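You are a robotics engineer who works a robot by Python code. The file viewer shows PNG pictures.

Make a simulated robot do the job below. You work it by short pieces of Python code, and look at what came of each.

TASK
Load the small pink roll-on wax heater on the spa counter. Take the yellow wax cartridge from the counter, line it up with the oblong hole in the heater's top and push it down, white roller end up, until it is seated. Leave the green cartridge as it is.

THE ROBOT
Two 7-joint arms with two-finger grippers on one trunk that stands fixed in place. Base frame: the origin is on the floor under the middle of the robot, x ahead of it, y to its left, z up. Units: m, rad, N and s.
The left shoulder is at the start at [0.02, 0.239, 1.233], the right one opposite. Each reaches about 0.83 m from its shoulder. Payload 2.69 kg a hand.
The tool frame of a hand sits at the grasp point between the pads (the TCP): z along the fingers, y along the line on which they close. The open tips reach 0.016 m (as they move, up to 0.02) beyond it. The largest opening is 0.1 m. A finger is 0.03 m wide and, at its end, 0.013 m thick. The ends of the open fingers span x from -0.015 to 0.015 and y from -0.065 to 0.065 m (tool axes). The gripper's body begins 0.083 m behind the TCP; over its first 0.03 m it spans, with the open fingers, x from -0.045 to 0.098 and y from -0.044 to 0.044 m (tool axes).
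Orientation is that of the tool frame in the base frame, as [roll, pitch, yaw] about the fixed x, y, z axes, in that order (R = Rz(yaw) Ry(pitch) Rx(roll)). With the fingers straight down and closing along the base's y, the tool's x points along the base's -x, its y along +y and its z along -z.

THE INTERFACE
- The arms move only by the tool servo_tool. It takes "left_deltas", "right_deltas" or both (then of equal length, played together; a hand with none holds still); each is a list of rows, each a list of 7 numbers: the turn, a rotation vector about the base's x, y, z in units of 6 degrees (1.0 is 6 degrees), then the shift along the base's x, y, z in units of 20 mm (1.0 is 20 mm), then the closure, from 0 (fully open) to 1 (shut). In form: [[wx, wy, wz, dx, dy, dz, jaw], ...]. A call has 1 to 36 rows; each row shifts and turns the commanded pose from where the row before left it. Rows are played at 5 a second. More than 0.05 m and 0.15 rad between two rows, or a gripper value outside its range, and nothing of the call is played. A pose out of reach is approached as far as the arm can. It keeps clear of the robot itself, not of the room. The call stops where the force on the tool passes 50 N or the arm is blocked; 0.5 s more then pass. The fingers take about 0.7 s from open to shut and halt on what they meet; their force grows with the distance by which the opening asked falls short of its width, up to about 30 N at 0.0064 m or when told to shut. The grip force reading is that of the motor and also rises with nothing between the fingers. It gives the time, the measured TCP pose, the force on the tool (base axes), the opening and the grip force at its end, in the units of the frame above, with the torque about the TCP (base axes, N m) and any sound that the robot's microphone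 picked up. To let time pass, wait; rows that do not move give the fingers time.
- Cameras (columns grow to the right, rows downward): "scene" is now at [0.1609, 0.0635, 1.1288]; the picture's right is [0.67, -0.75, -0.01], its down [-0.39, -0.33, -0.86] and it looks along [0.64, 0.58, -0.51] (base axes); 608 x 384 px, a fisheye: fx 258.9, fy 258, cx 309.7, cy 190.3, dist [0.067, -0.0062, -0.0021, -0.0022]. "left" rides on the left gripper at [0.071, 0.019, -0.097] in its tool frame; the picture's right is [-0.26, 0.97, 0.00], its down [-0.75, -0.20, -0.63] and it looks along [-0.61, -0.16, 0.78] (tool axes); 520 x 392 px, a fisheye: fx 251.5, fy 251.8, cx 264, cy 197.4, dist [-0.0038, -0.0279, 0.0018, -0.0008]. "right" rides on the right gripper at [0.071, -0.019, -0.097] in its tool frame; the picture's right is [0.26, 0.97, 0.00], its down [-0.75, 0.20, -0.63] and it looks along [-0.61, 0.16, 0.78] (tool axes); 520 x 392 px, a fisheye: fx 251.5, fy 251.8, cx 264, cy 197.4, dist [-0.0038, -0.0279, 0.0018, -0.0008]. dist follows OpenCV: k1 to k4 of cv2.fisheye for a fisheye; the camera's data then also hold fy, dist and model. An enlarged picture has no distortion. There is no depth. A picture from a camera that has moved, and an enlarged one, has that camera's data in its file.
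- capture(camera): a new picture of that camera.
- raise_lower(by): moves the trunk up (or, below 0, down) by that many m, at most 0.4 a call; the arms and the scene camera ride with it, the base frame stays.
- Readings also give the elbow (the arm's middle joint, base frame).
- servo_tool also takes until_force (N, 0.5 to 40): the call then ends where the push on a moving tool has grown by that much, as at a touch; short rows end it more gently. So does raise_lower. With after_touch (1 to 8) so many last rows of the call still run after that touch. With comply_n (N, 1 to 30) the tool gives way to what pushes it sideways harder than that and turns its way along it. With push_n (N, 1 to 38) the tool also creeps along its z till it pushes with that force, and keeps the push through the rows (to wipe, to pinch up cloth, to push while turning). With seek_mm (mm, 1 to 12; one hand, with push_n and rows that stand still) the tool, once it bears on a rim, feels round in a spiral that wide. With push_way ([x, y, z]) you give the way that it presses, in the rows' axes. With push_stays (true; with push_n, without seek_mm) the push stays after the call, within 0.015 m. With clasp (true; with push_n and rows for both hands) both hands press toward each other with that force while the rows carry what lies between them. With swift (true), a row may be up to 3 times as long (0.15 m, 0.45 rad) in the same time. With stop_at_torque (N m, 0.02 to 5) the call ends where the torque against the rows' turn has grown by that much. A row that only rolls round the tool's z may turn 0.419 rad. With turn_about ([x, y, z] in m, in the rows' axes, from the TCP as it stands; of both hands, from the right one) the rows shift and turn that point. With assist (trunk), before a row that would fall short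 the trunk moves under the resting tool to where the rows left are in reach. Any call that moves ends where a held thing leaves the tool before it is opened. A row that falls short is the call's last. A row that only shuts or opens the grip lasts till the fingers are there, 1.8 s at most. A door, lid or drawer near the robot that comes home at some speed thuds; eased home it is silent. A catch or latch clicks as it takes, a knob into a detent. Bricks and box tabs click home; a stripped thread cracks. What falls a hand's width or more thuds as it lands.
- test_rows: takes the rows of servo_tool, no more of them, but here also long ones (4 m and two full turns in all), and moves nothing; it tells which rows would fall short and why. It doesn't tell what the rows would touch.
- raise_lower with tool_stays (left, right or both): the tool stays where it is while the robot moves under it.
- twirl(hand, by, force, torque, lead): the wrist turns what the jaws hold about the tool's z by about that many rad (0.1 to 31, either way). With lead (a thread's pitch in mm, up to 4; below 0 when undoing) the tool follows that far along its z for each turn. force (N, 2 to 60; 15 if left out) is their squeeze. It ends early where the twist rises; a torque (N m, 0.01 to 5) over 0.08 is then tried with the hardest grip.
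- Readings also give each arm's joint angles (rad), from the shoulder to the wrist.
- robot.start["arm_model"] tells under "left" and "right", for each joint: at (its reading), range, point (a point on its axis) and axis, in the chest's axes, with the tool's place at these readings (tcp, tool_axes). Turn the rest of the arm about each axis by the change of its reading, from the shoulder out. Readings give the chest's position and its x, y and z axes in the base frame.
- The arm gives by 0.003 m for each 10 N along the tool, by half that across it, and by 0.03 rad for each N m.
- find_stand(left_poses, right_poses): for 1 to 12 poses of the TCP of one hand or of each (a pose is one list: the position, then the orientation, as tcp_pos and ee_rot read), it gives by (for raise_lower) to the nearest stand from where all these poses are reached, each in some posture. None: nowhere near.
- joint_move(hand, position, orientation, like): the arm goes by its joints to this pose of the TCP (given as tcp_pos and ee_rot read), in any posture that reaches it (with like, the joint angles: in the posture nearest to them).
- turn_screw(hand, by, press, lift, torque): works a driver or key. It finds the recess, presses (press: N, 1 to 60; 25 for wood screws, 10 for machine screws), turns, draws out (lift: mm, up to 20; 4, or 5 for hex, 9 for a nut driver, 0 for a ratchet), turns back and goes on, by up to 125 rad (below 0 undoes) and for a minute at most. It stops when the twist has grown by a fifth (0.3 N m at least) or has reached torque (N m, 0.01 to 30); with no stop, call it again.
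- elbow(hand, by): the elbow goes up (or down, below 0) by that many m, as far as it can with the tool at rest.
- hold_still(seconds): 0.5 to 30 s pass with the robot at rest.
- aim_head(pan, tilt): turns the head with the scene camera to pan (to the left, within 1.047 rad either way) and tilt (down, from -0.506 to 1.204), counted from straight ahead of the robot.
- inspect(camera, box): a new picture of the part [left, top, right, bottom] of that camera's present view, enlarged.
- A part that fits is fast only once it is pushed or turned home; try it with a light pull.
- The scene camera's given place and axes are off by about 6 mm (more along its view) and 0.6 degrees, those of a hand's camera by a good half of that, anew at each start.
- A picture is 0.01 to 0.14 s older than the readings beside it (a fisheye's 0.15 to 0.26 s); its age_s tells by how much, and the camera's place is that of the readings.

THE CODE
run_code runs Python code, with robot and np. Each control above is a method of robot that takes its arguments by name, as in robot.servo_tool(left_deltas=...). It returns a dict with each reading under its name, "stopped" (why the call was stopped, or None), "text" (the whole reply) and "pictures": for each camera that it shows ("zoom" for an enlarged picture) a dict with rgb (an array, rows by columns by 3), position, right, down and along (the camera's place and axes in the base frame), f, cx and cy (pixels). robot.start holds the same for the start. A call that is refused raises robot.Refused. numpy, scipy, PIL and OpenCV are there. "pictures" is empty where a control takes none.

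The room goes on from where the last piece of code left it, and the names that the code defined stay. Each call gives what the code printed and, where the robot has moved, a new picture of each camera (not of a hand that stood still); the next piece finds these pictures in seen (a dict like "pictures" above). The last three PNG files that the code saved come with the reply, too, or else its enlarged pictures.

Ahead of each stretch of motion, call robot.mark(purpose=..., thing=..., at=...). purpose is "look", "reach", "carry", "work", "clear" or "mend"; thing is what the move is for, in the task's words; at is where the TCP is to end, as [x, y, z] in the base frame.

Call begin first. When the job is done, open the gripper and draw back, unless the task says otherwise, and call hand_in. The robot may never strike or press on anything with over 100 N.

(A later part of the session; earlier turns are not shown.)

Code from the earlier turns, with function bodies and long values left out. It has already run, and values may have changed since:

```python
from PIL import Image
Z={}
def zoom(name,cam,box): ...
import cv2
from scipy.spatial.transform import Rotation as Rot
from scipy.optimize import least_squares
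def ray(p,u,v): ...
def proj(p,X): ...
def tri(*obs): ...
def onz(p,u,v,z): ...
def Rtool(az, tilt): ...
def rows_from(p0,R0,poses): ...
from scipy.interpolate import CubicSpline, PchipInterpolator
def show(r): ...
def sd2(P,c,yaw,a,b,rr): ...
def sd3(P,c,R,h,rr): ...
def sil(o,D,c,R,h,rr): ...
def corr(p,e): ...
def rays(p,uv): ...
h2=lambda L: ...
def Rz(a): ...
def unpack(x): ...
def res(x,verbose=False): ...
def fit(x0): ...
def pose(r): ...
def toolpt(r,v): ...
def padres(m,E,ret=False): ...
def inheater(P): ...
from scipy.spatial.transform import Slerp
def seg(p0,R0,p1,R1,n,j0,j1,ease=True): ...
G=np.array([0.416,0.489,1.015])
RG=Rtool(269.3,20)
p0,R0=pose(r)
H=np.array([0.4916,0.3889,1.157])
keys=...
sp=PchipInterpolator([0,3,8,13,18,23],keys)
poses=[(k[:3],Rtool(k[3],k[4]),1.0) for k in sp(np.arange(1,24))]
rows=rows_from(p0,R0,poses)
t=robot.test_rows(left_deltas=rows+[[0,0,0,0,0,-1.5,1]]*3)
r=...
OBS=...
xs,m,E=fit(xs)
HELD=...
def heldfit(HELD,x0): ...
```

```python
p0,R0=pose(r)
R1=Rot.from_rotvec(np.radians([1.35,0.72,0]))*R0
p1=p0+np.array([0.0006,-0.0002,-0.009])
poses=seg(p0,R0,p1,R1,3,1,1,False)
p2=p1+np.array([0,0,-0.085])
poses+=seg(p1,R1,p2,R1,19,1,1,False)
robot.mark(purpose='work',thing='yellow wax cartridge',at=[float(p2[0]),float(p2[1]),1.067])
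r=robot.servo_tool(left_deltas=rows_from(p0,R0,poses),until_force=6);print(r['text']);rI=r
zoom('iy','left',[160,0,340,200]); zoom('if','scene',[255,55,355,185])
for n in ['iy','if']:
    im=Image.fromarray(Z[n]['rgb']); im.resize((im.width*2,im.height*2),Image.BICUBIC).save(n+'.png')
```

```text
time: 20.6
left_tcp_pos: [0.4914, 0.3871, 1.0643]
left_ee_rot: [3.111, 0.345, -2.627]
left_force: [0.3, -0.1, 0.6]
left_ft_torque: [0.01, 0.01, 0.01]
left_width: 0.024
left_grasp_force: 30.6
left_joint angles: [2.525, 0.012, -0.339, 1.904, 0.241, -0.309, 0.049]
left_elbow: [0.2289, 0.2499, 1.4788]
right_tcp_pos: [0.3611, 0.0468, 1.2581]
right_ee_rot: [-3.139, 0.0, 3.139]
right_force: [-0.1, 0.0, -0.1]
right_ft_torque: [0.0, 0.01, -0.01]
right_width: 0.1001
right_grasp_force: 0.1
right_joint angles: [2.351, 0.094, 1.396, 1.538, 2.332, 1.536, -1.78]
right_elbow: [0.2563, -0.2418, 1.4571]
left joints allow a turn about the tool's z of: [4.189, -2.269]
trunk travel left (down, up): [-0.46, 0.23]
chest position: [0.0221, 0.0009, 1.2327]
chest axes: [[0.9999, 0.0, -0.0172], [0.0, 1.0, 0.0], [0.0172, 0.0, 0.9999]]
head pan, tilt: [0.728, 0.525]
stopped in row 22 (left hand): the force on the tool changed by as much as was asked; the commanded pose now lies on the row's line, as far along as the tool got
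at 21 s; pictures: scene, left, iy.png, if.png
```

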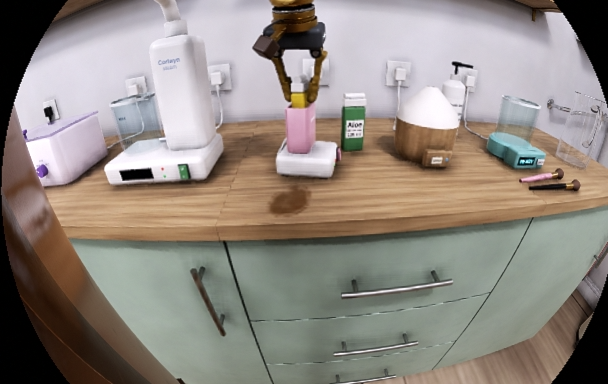

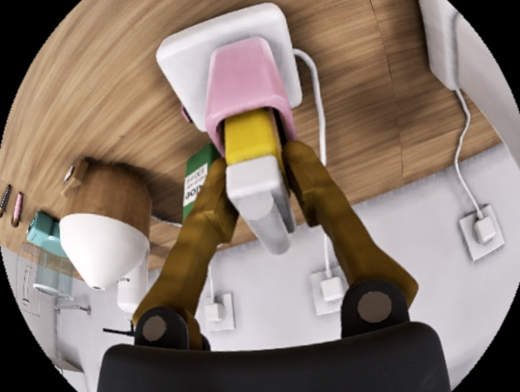

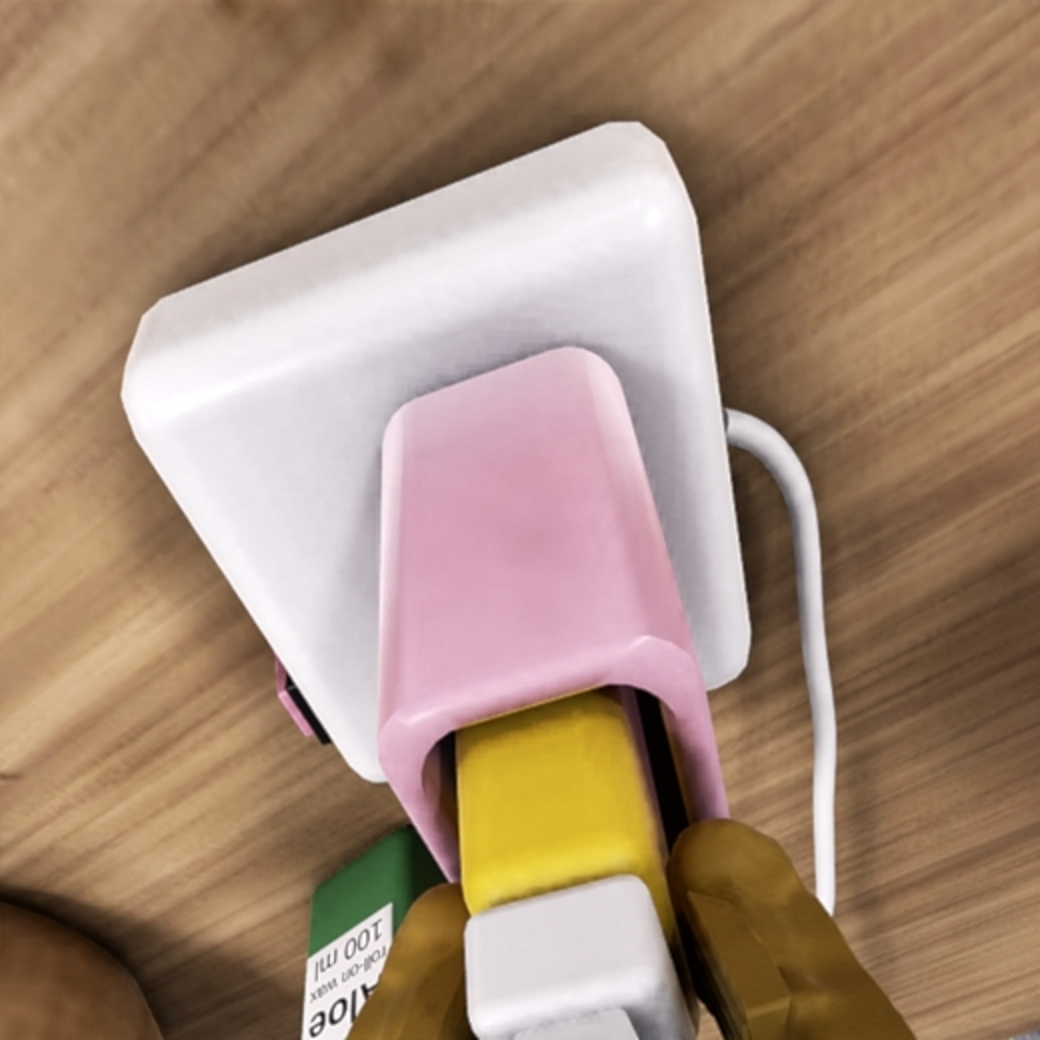

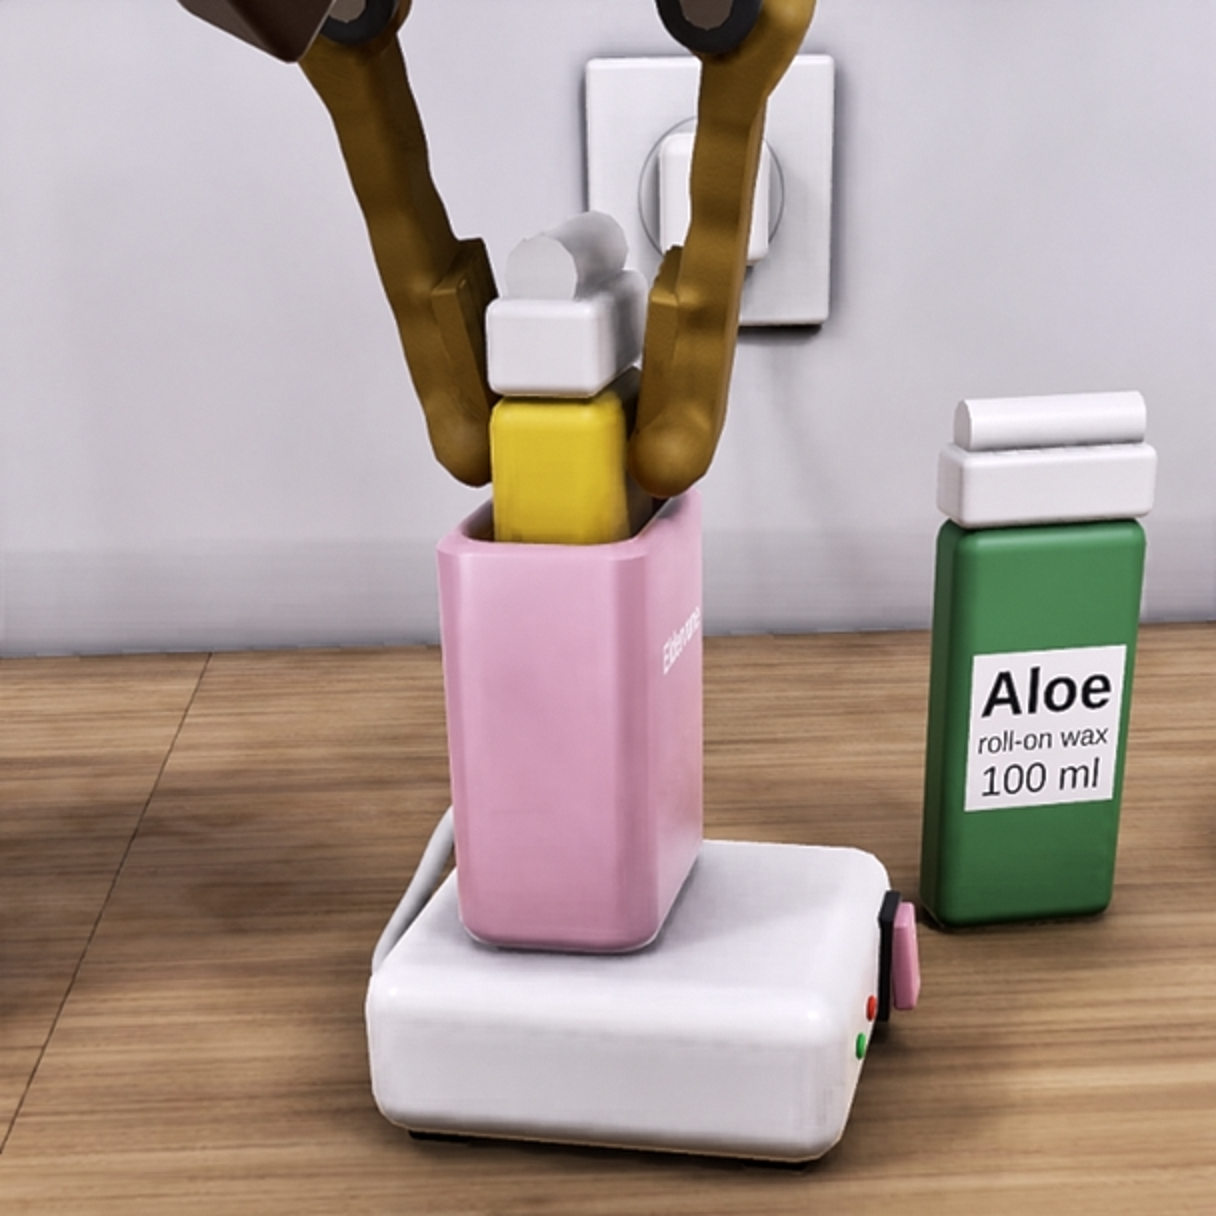

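```python
robot.mark(purpose='work',thing='yellow wax cartridge',at=[0.4914,0.3871,1.063])
r=robot.servo_tool(left_deltas=[[0,0,0,0,0,0,1]]*4,push_n=16,push_way=[0,0,-1]);print(r['text']);rP=r
zoom('py','left',[160,0,340,200]); zoom('pf','scene',[255,55,355,185]); zoom('pr','right',[385,165,455,240])
for n in ['py','pf','pr']:
    im=Image.fromarray(Z[n]['rgb']); im.resize((im.width*2,im.height*2),Image.BICUBIC).save(n+'.png')
```

```text
time: 21.5
left_tcp_pos: [0.4914, 0.3873, 1.0641]
left_ee_rot: [3.115, 0.348, -2.628]
left_force: [-0.4, -0.1, 15.3]
left_mean force: [-1.3, -0.41, 10.07]
left_ft_torque: [-0.13, 0.15, 0.02]
left_width: 0.024
left_grasp_force: 30.0
left_joint angles: [2.524, 0.017, -0.337, 1.901, 0.239, -0.304, 0.049]
left_elbow: [0.2296, 0.2524, 1.4806]
right_tcp_pos: [0.3612, 0.0459, 1.2562]
right_ee_rot: [-3.139, 0.0, 3.139]
right_force: [-0.3, -0.7, 0.5]
right_mean force: [-0.05, 0.06, 0.25]
right_ft_torque: [0.0, -0.01, 0.0]
right_width: 0.1001
right_grasp_force: 0.1
right_joint angles: [2.351, 0.094, 1.396, 1.538, 2.332, 1.534, -1.78]
right_elbow: [0.2563, -0.2418, 1.4571]
left joints allow a turn about the tool's z of: [4.189, -2.443]
trunk travel left (down, up): [-0.46, 0.23]
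chest position: [0.0206, -0.0013, 1.2313]
chest axes: [[0.9999, 0.0, -0.0162], [0.0, 1.0, 0.0007], [0.0162, -0.0007, 0.9999]]
head pan, tilt: [0.728, 0.525]
at 22 s; pictures: scene, py.png, pf.png, pr.png
```

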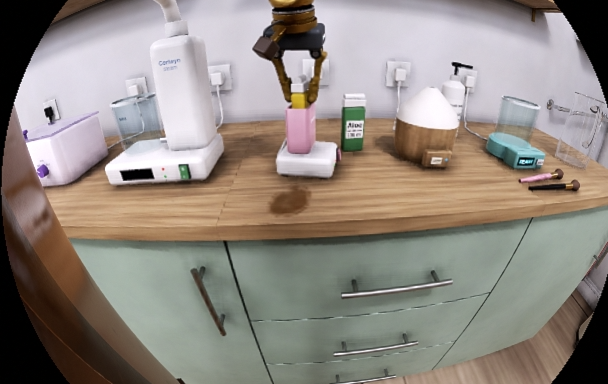

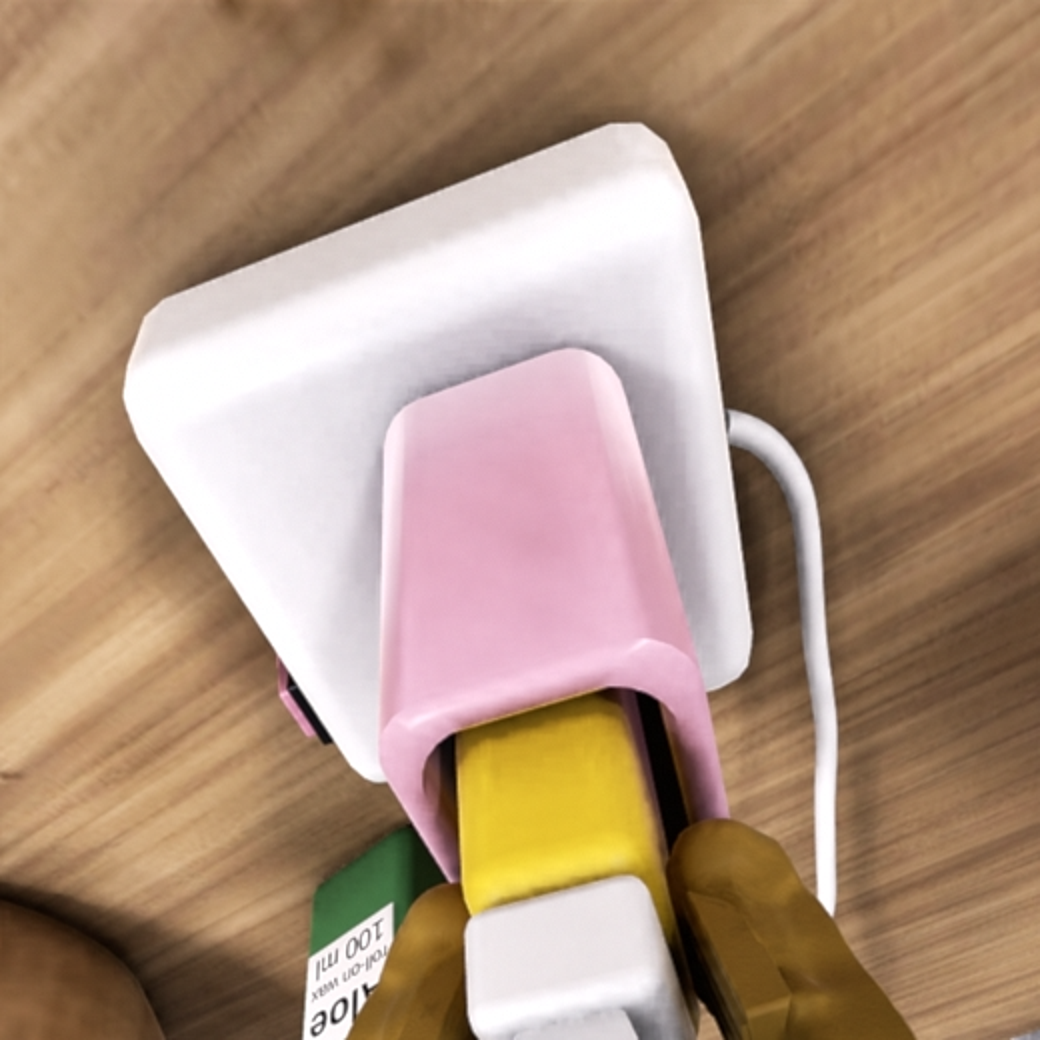

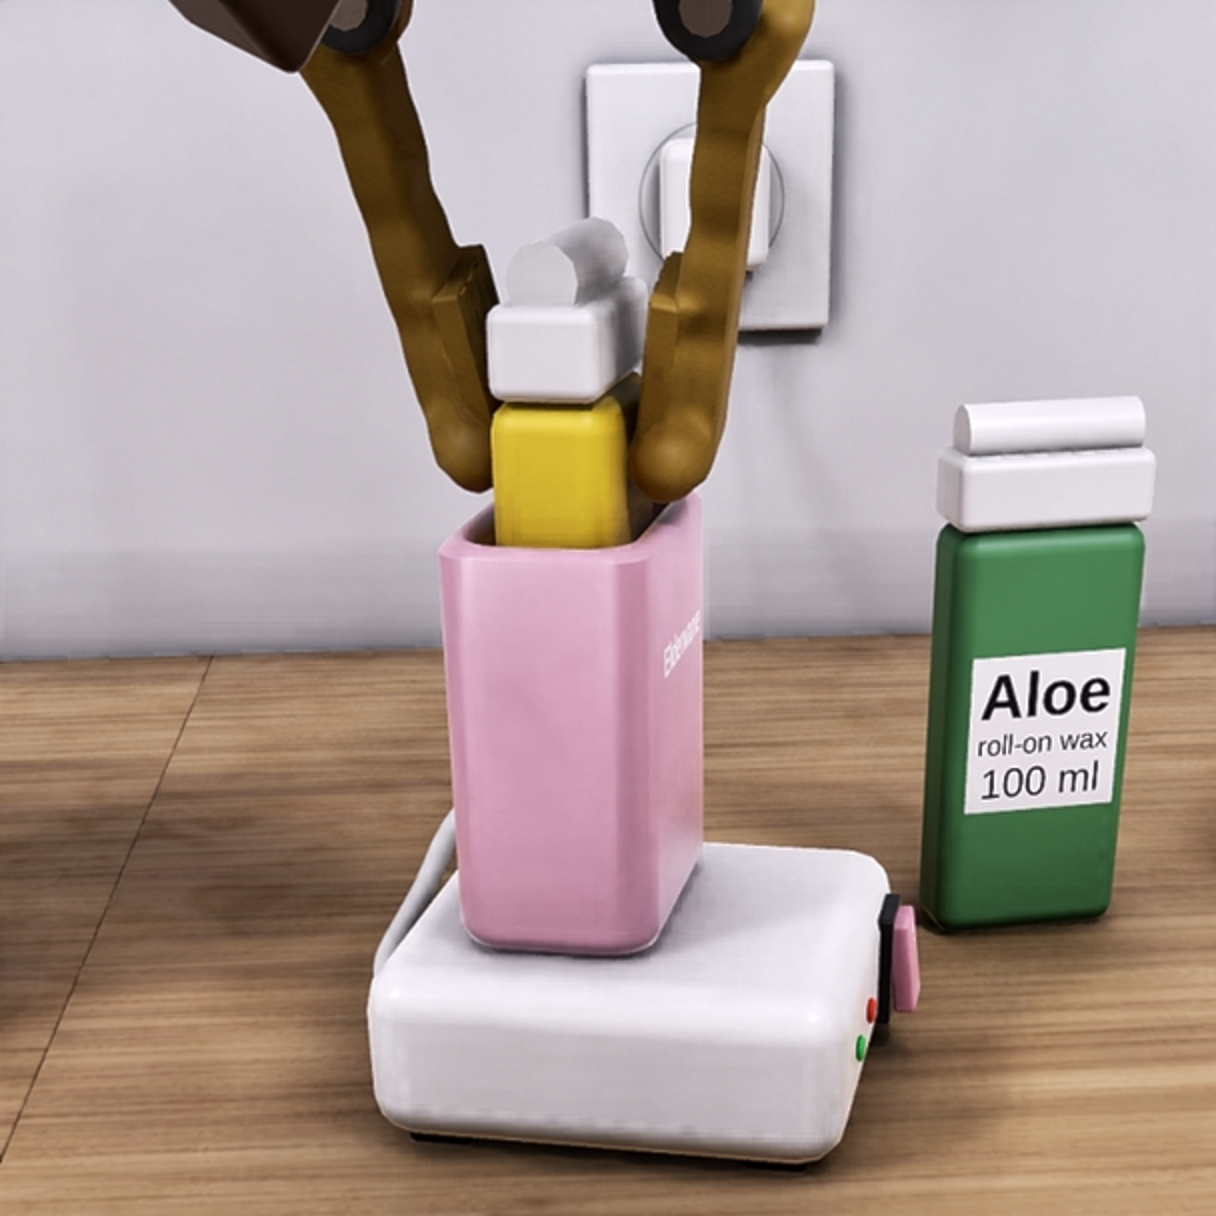

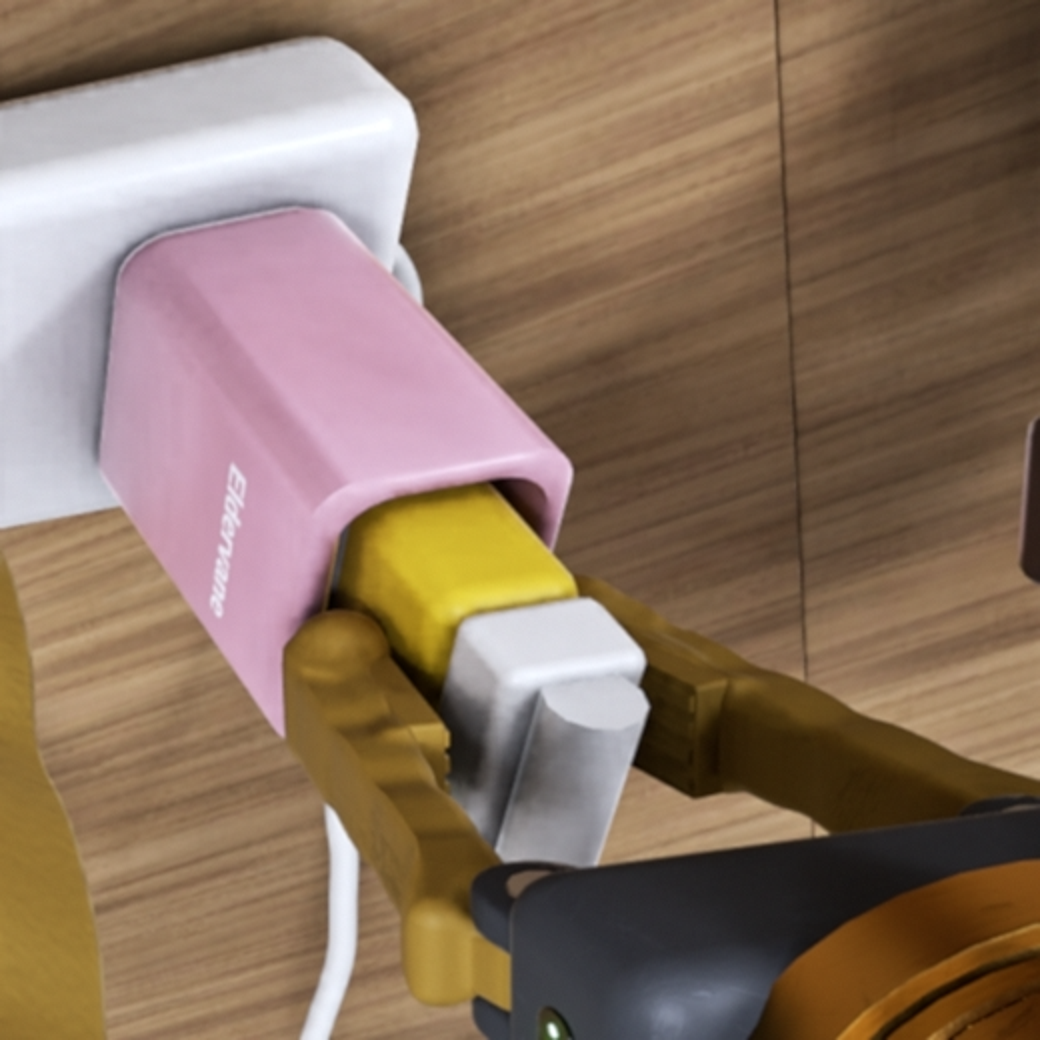

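```python
ims=[]
for n in ['ah','bh','hy']:
    a=Z[n]['rgb'].astype(float)/255; a=(np.clip(a*3,0,1)**0.55*255).astype(np.uint8)
    a=cv2.resize(a,None,fx=2,fy=2,interpolation=cv2.INTER_CUBIC)
    q=corr(Z[n],E['L'])
    for dz,col in ((0.070,(0,255,0)),(0.076,(0,255,255)),(0.082,(255,255,0))):
        P=np.array([[0.0275,v,-dz] for v in (-0.008,0,0.008)])@Rz(m['hyaw']).T+np.array([m['hx'],m['hy'],m['hz']])
        for u in proj(q,P)*2: cv2.circle(a,(int(u[0]),int(u[1])),2,col,-1)
    c=(proj(q,P)[1]*2).astype(int); ims.append(cv2.resize(a[c[1]-110:c[1]+130,c[0]-120:c[0]+120],None,fx=2,fy=2))
Image.fromarray(np.hstack(ims)).save('floor.png')
# height of the body's top over the rim, from the scene picture
q=corr(Z['pf'],E['S'])
def at_along(uv,al):
    o,D=rays(q,[np.array(uv)/2]);o2=inheater(o);d2=D[0]@Rz(m['hyaw']);return o2+d2*(al-o2[0])/d2[0]
print('rim',at_along((540,559),-0.0346),'cap bottom',at_along((545,402),-0.024),'cap top',at_along((545,307),-0.025),'pink bottom',at_along((560,951),-0.0346),'tips',at_along((478,491),-0.005),at_along((667,502),-0.005))
```

```text
rim [-0.0346 -0.0004  0.0001] cap bottom [-0.024   0.0002  0.0267] cap top [-0.025  -0.0007  0.0435] pink bottom [-0.0346 -0.0014 -0.081 ] tips [-0.005   0.0198  0.0057] [-0.005  -0.0193  0.0048]
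at 22 s; pictures: floor.png
```

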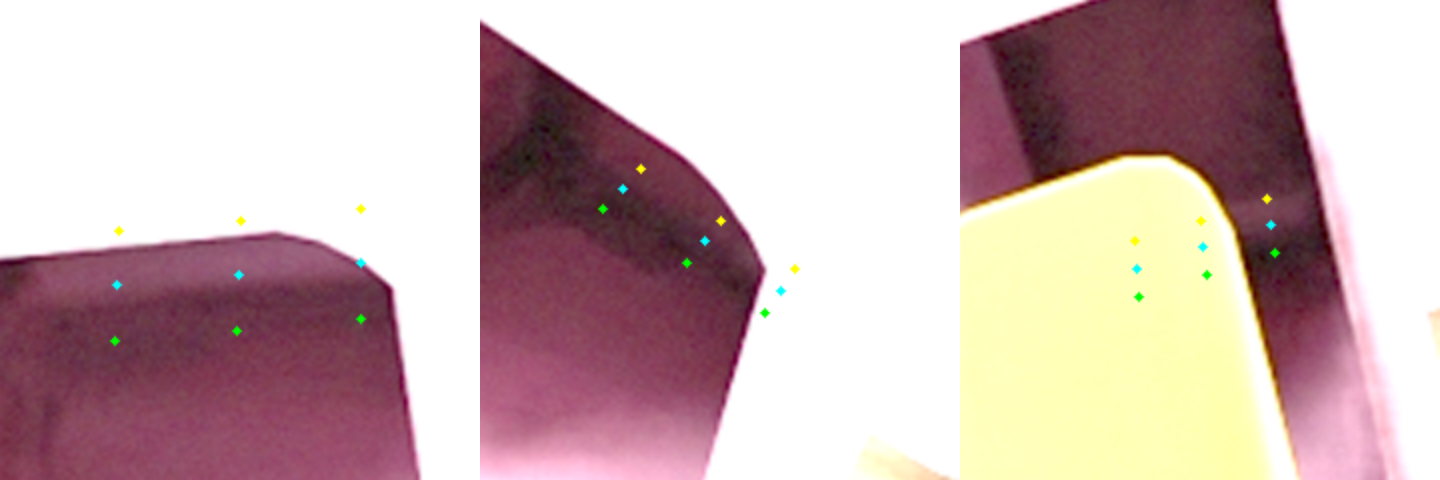

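```python
p0,R0=pose(r)
p1=p0-0.135*R0.as_matrix()[:,2]
poses=[(p0,R0,0.45)]+seg(p0,R0,p1,R0,10,0.4,0.0)
robot.mark(purpose='clear',thing='yellow wax cartridge',at=[float(a) for a in p1])
r=robot.servo_tool(left_deltas=rows_from(p0,R0,poses));print(r['text'])
zoom('ef','scene',[255,55,355,185]); zoom('ew','scene',[210,80,380,190]); zoom('el','left',[170,10,330,190])
for n in ['ef','ew','el']:
    im=Image.fromarray(Z[n]['rgb']); (im.resize((im.width*2,im.height*2),Image.BICUBIC) if n=='ef' else im).save(n+'.png')
```

```text
time: 24.5
left_tcp_pos: [0.4545, 0.3623, 1.1849]
left_ee_rot: [3.117, 0.345, -2.629]
left_force: [-0.1, -0.5, -0.3]
left_ft_torque: [0.04, 0.01, 0.02]
left_width: 0.0988
left_grasp_force: 0.0
left_joint angles: [2.848, -0.12, -0.372, 1.97, 0.211, -0.593, 0.072]
left_elbow: [0.1419, 0.2101, 1.5304]
right_tcp_pos: [0.3617, 0.0469, 1.2562]
right_ee_rot: [-3.139, -0.001, 3.14]
right_force: [0.1, -0.4, -0.1]
right_ft_torque: [0.03, 0.01, 0.03]
right_width: 0.1001
right_grasp_force: 0.1
right_joint angles: [2.351, 0.093, 1.398, 1.538, 2.332, 1.536, -1.78]
right_elbow: [0.2563, -0.2418, 1.4571]
left joints allow a turn about the tool's z of: [4.189, -1.396]
trunk travel left (down, up): [-0.46, 0.23]
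chest position: [0.0219, -0.0007, 1.2324]
chest axes: [[0.9999, 0.0, -0.0172], [0.0, 1.0, 0.0], [0.0172, 0.0, 0.9999]]
head pan, tilt: [0.728, 0.525]
at 25 s; pictures: scene, left, ef.png, ew.png, el.png
```

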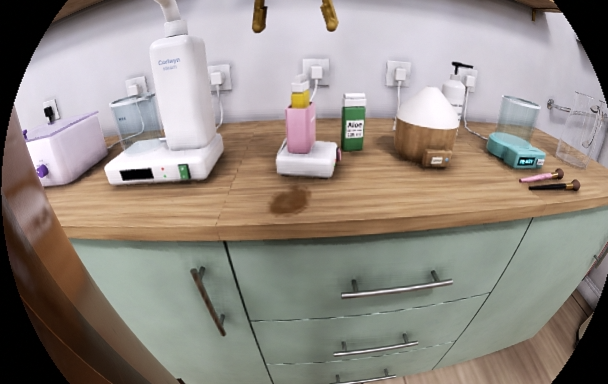

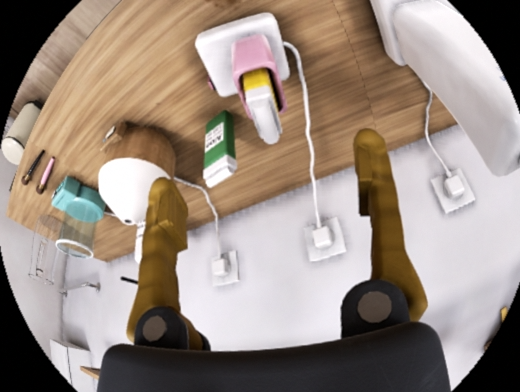

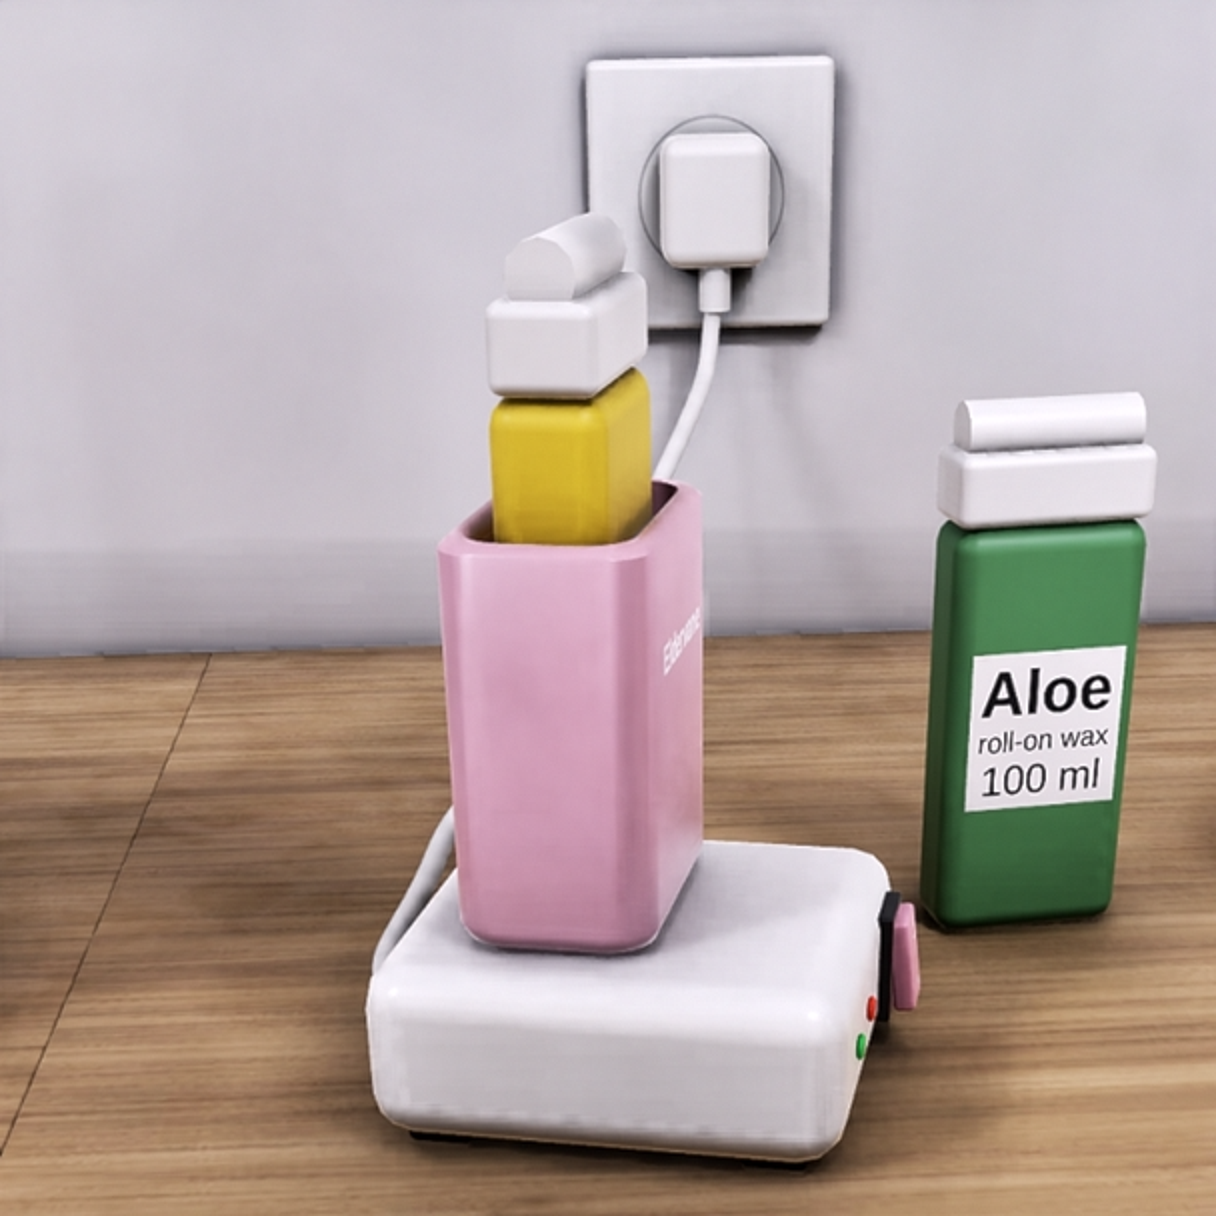

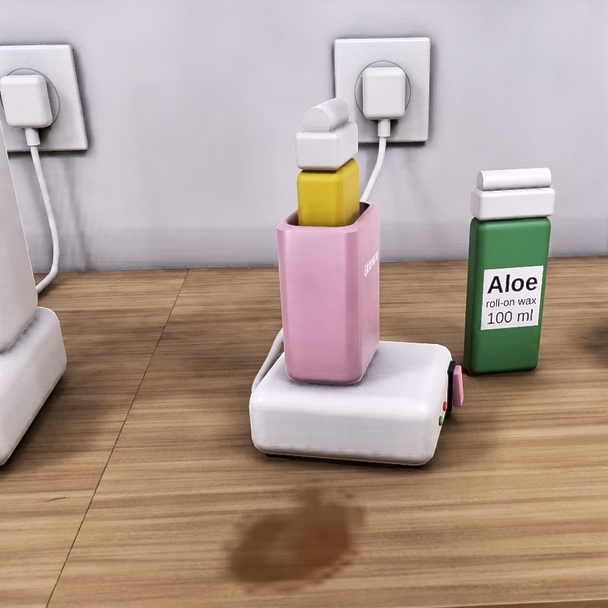

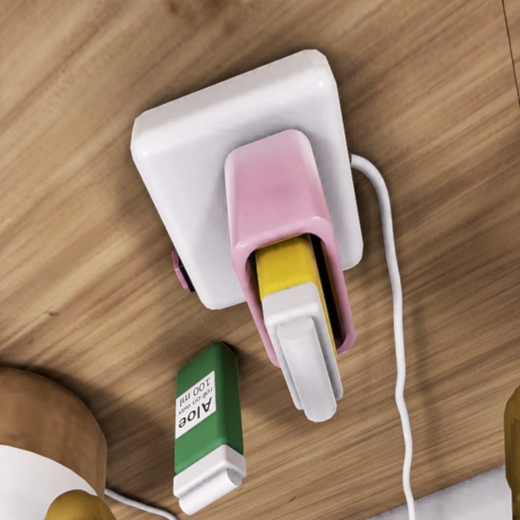

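Request:
hand_in()

```text
Handed in.
```

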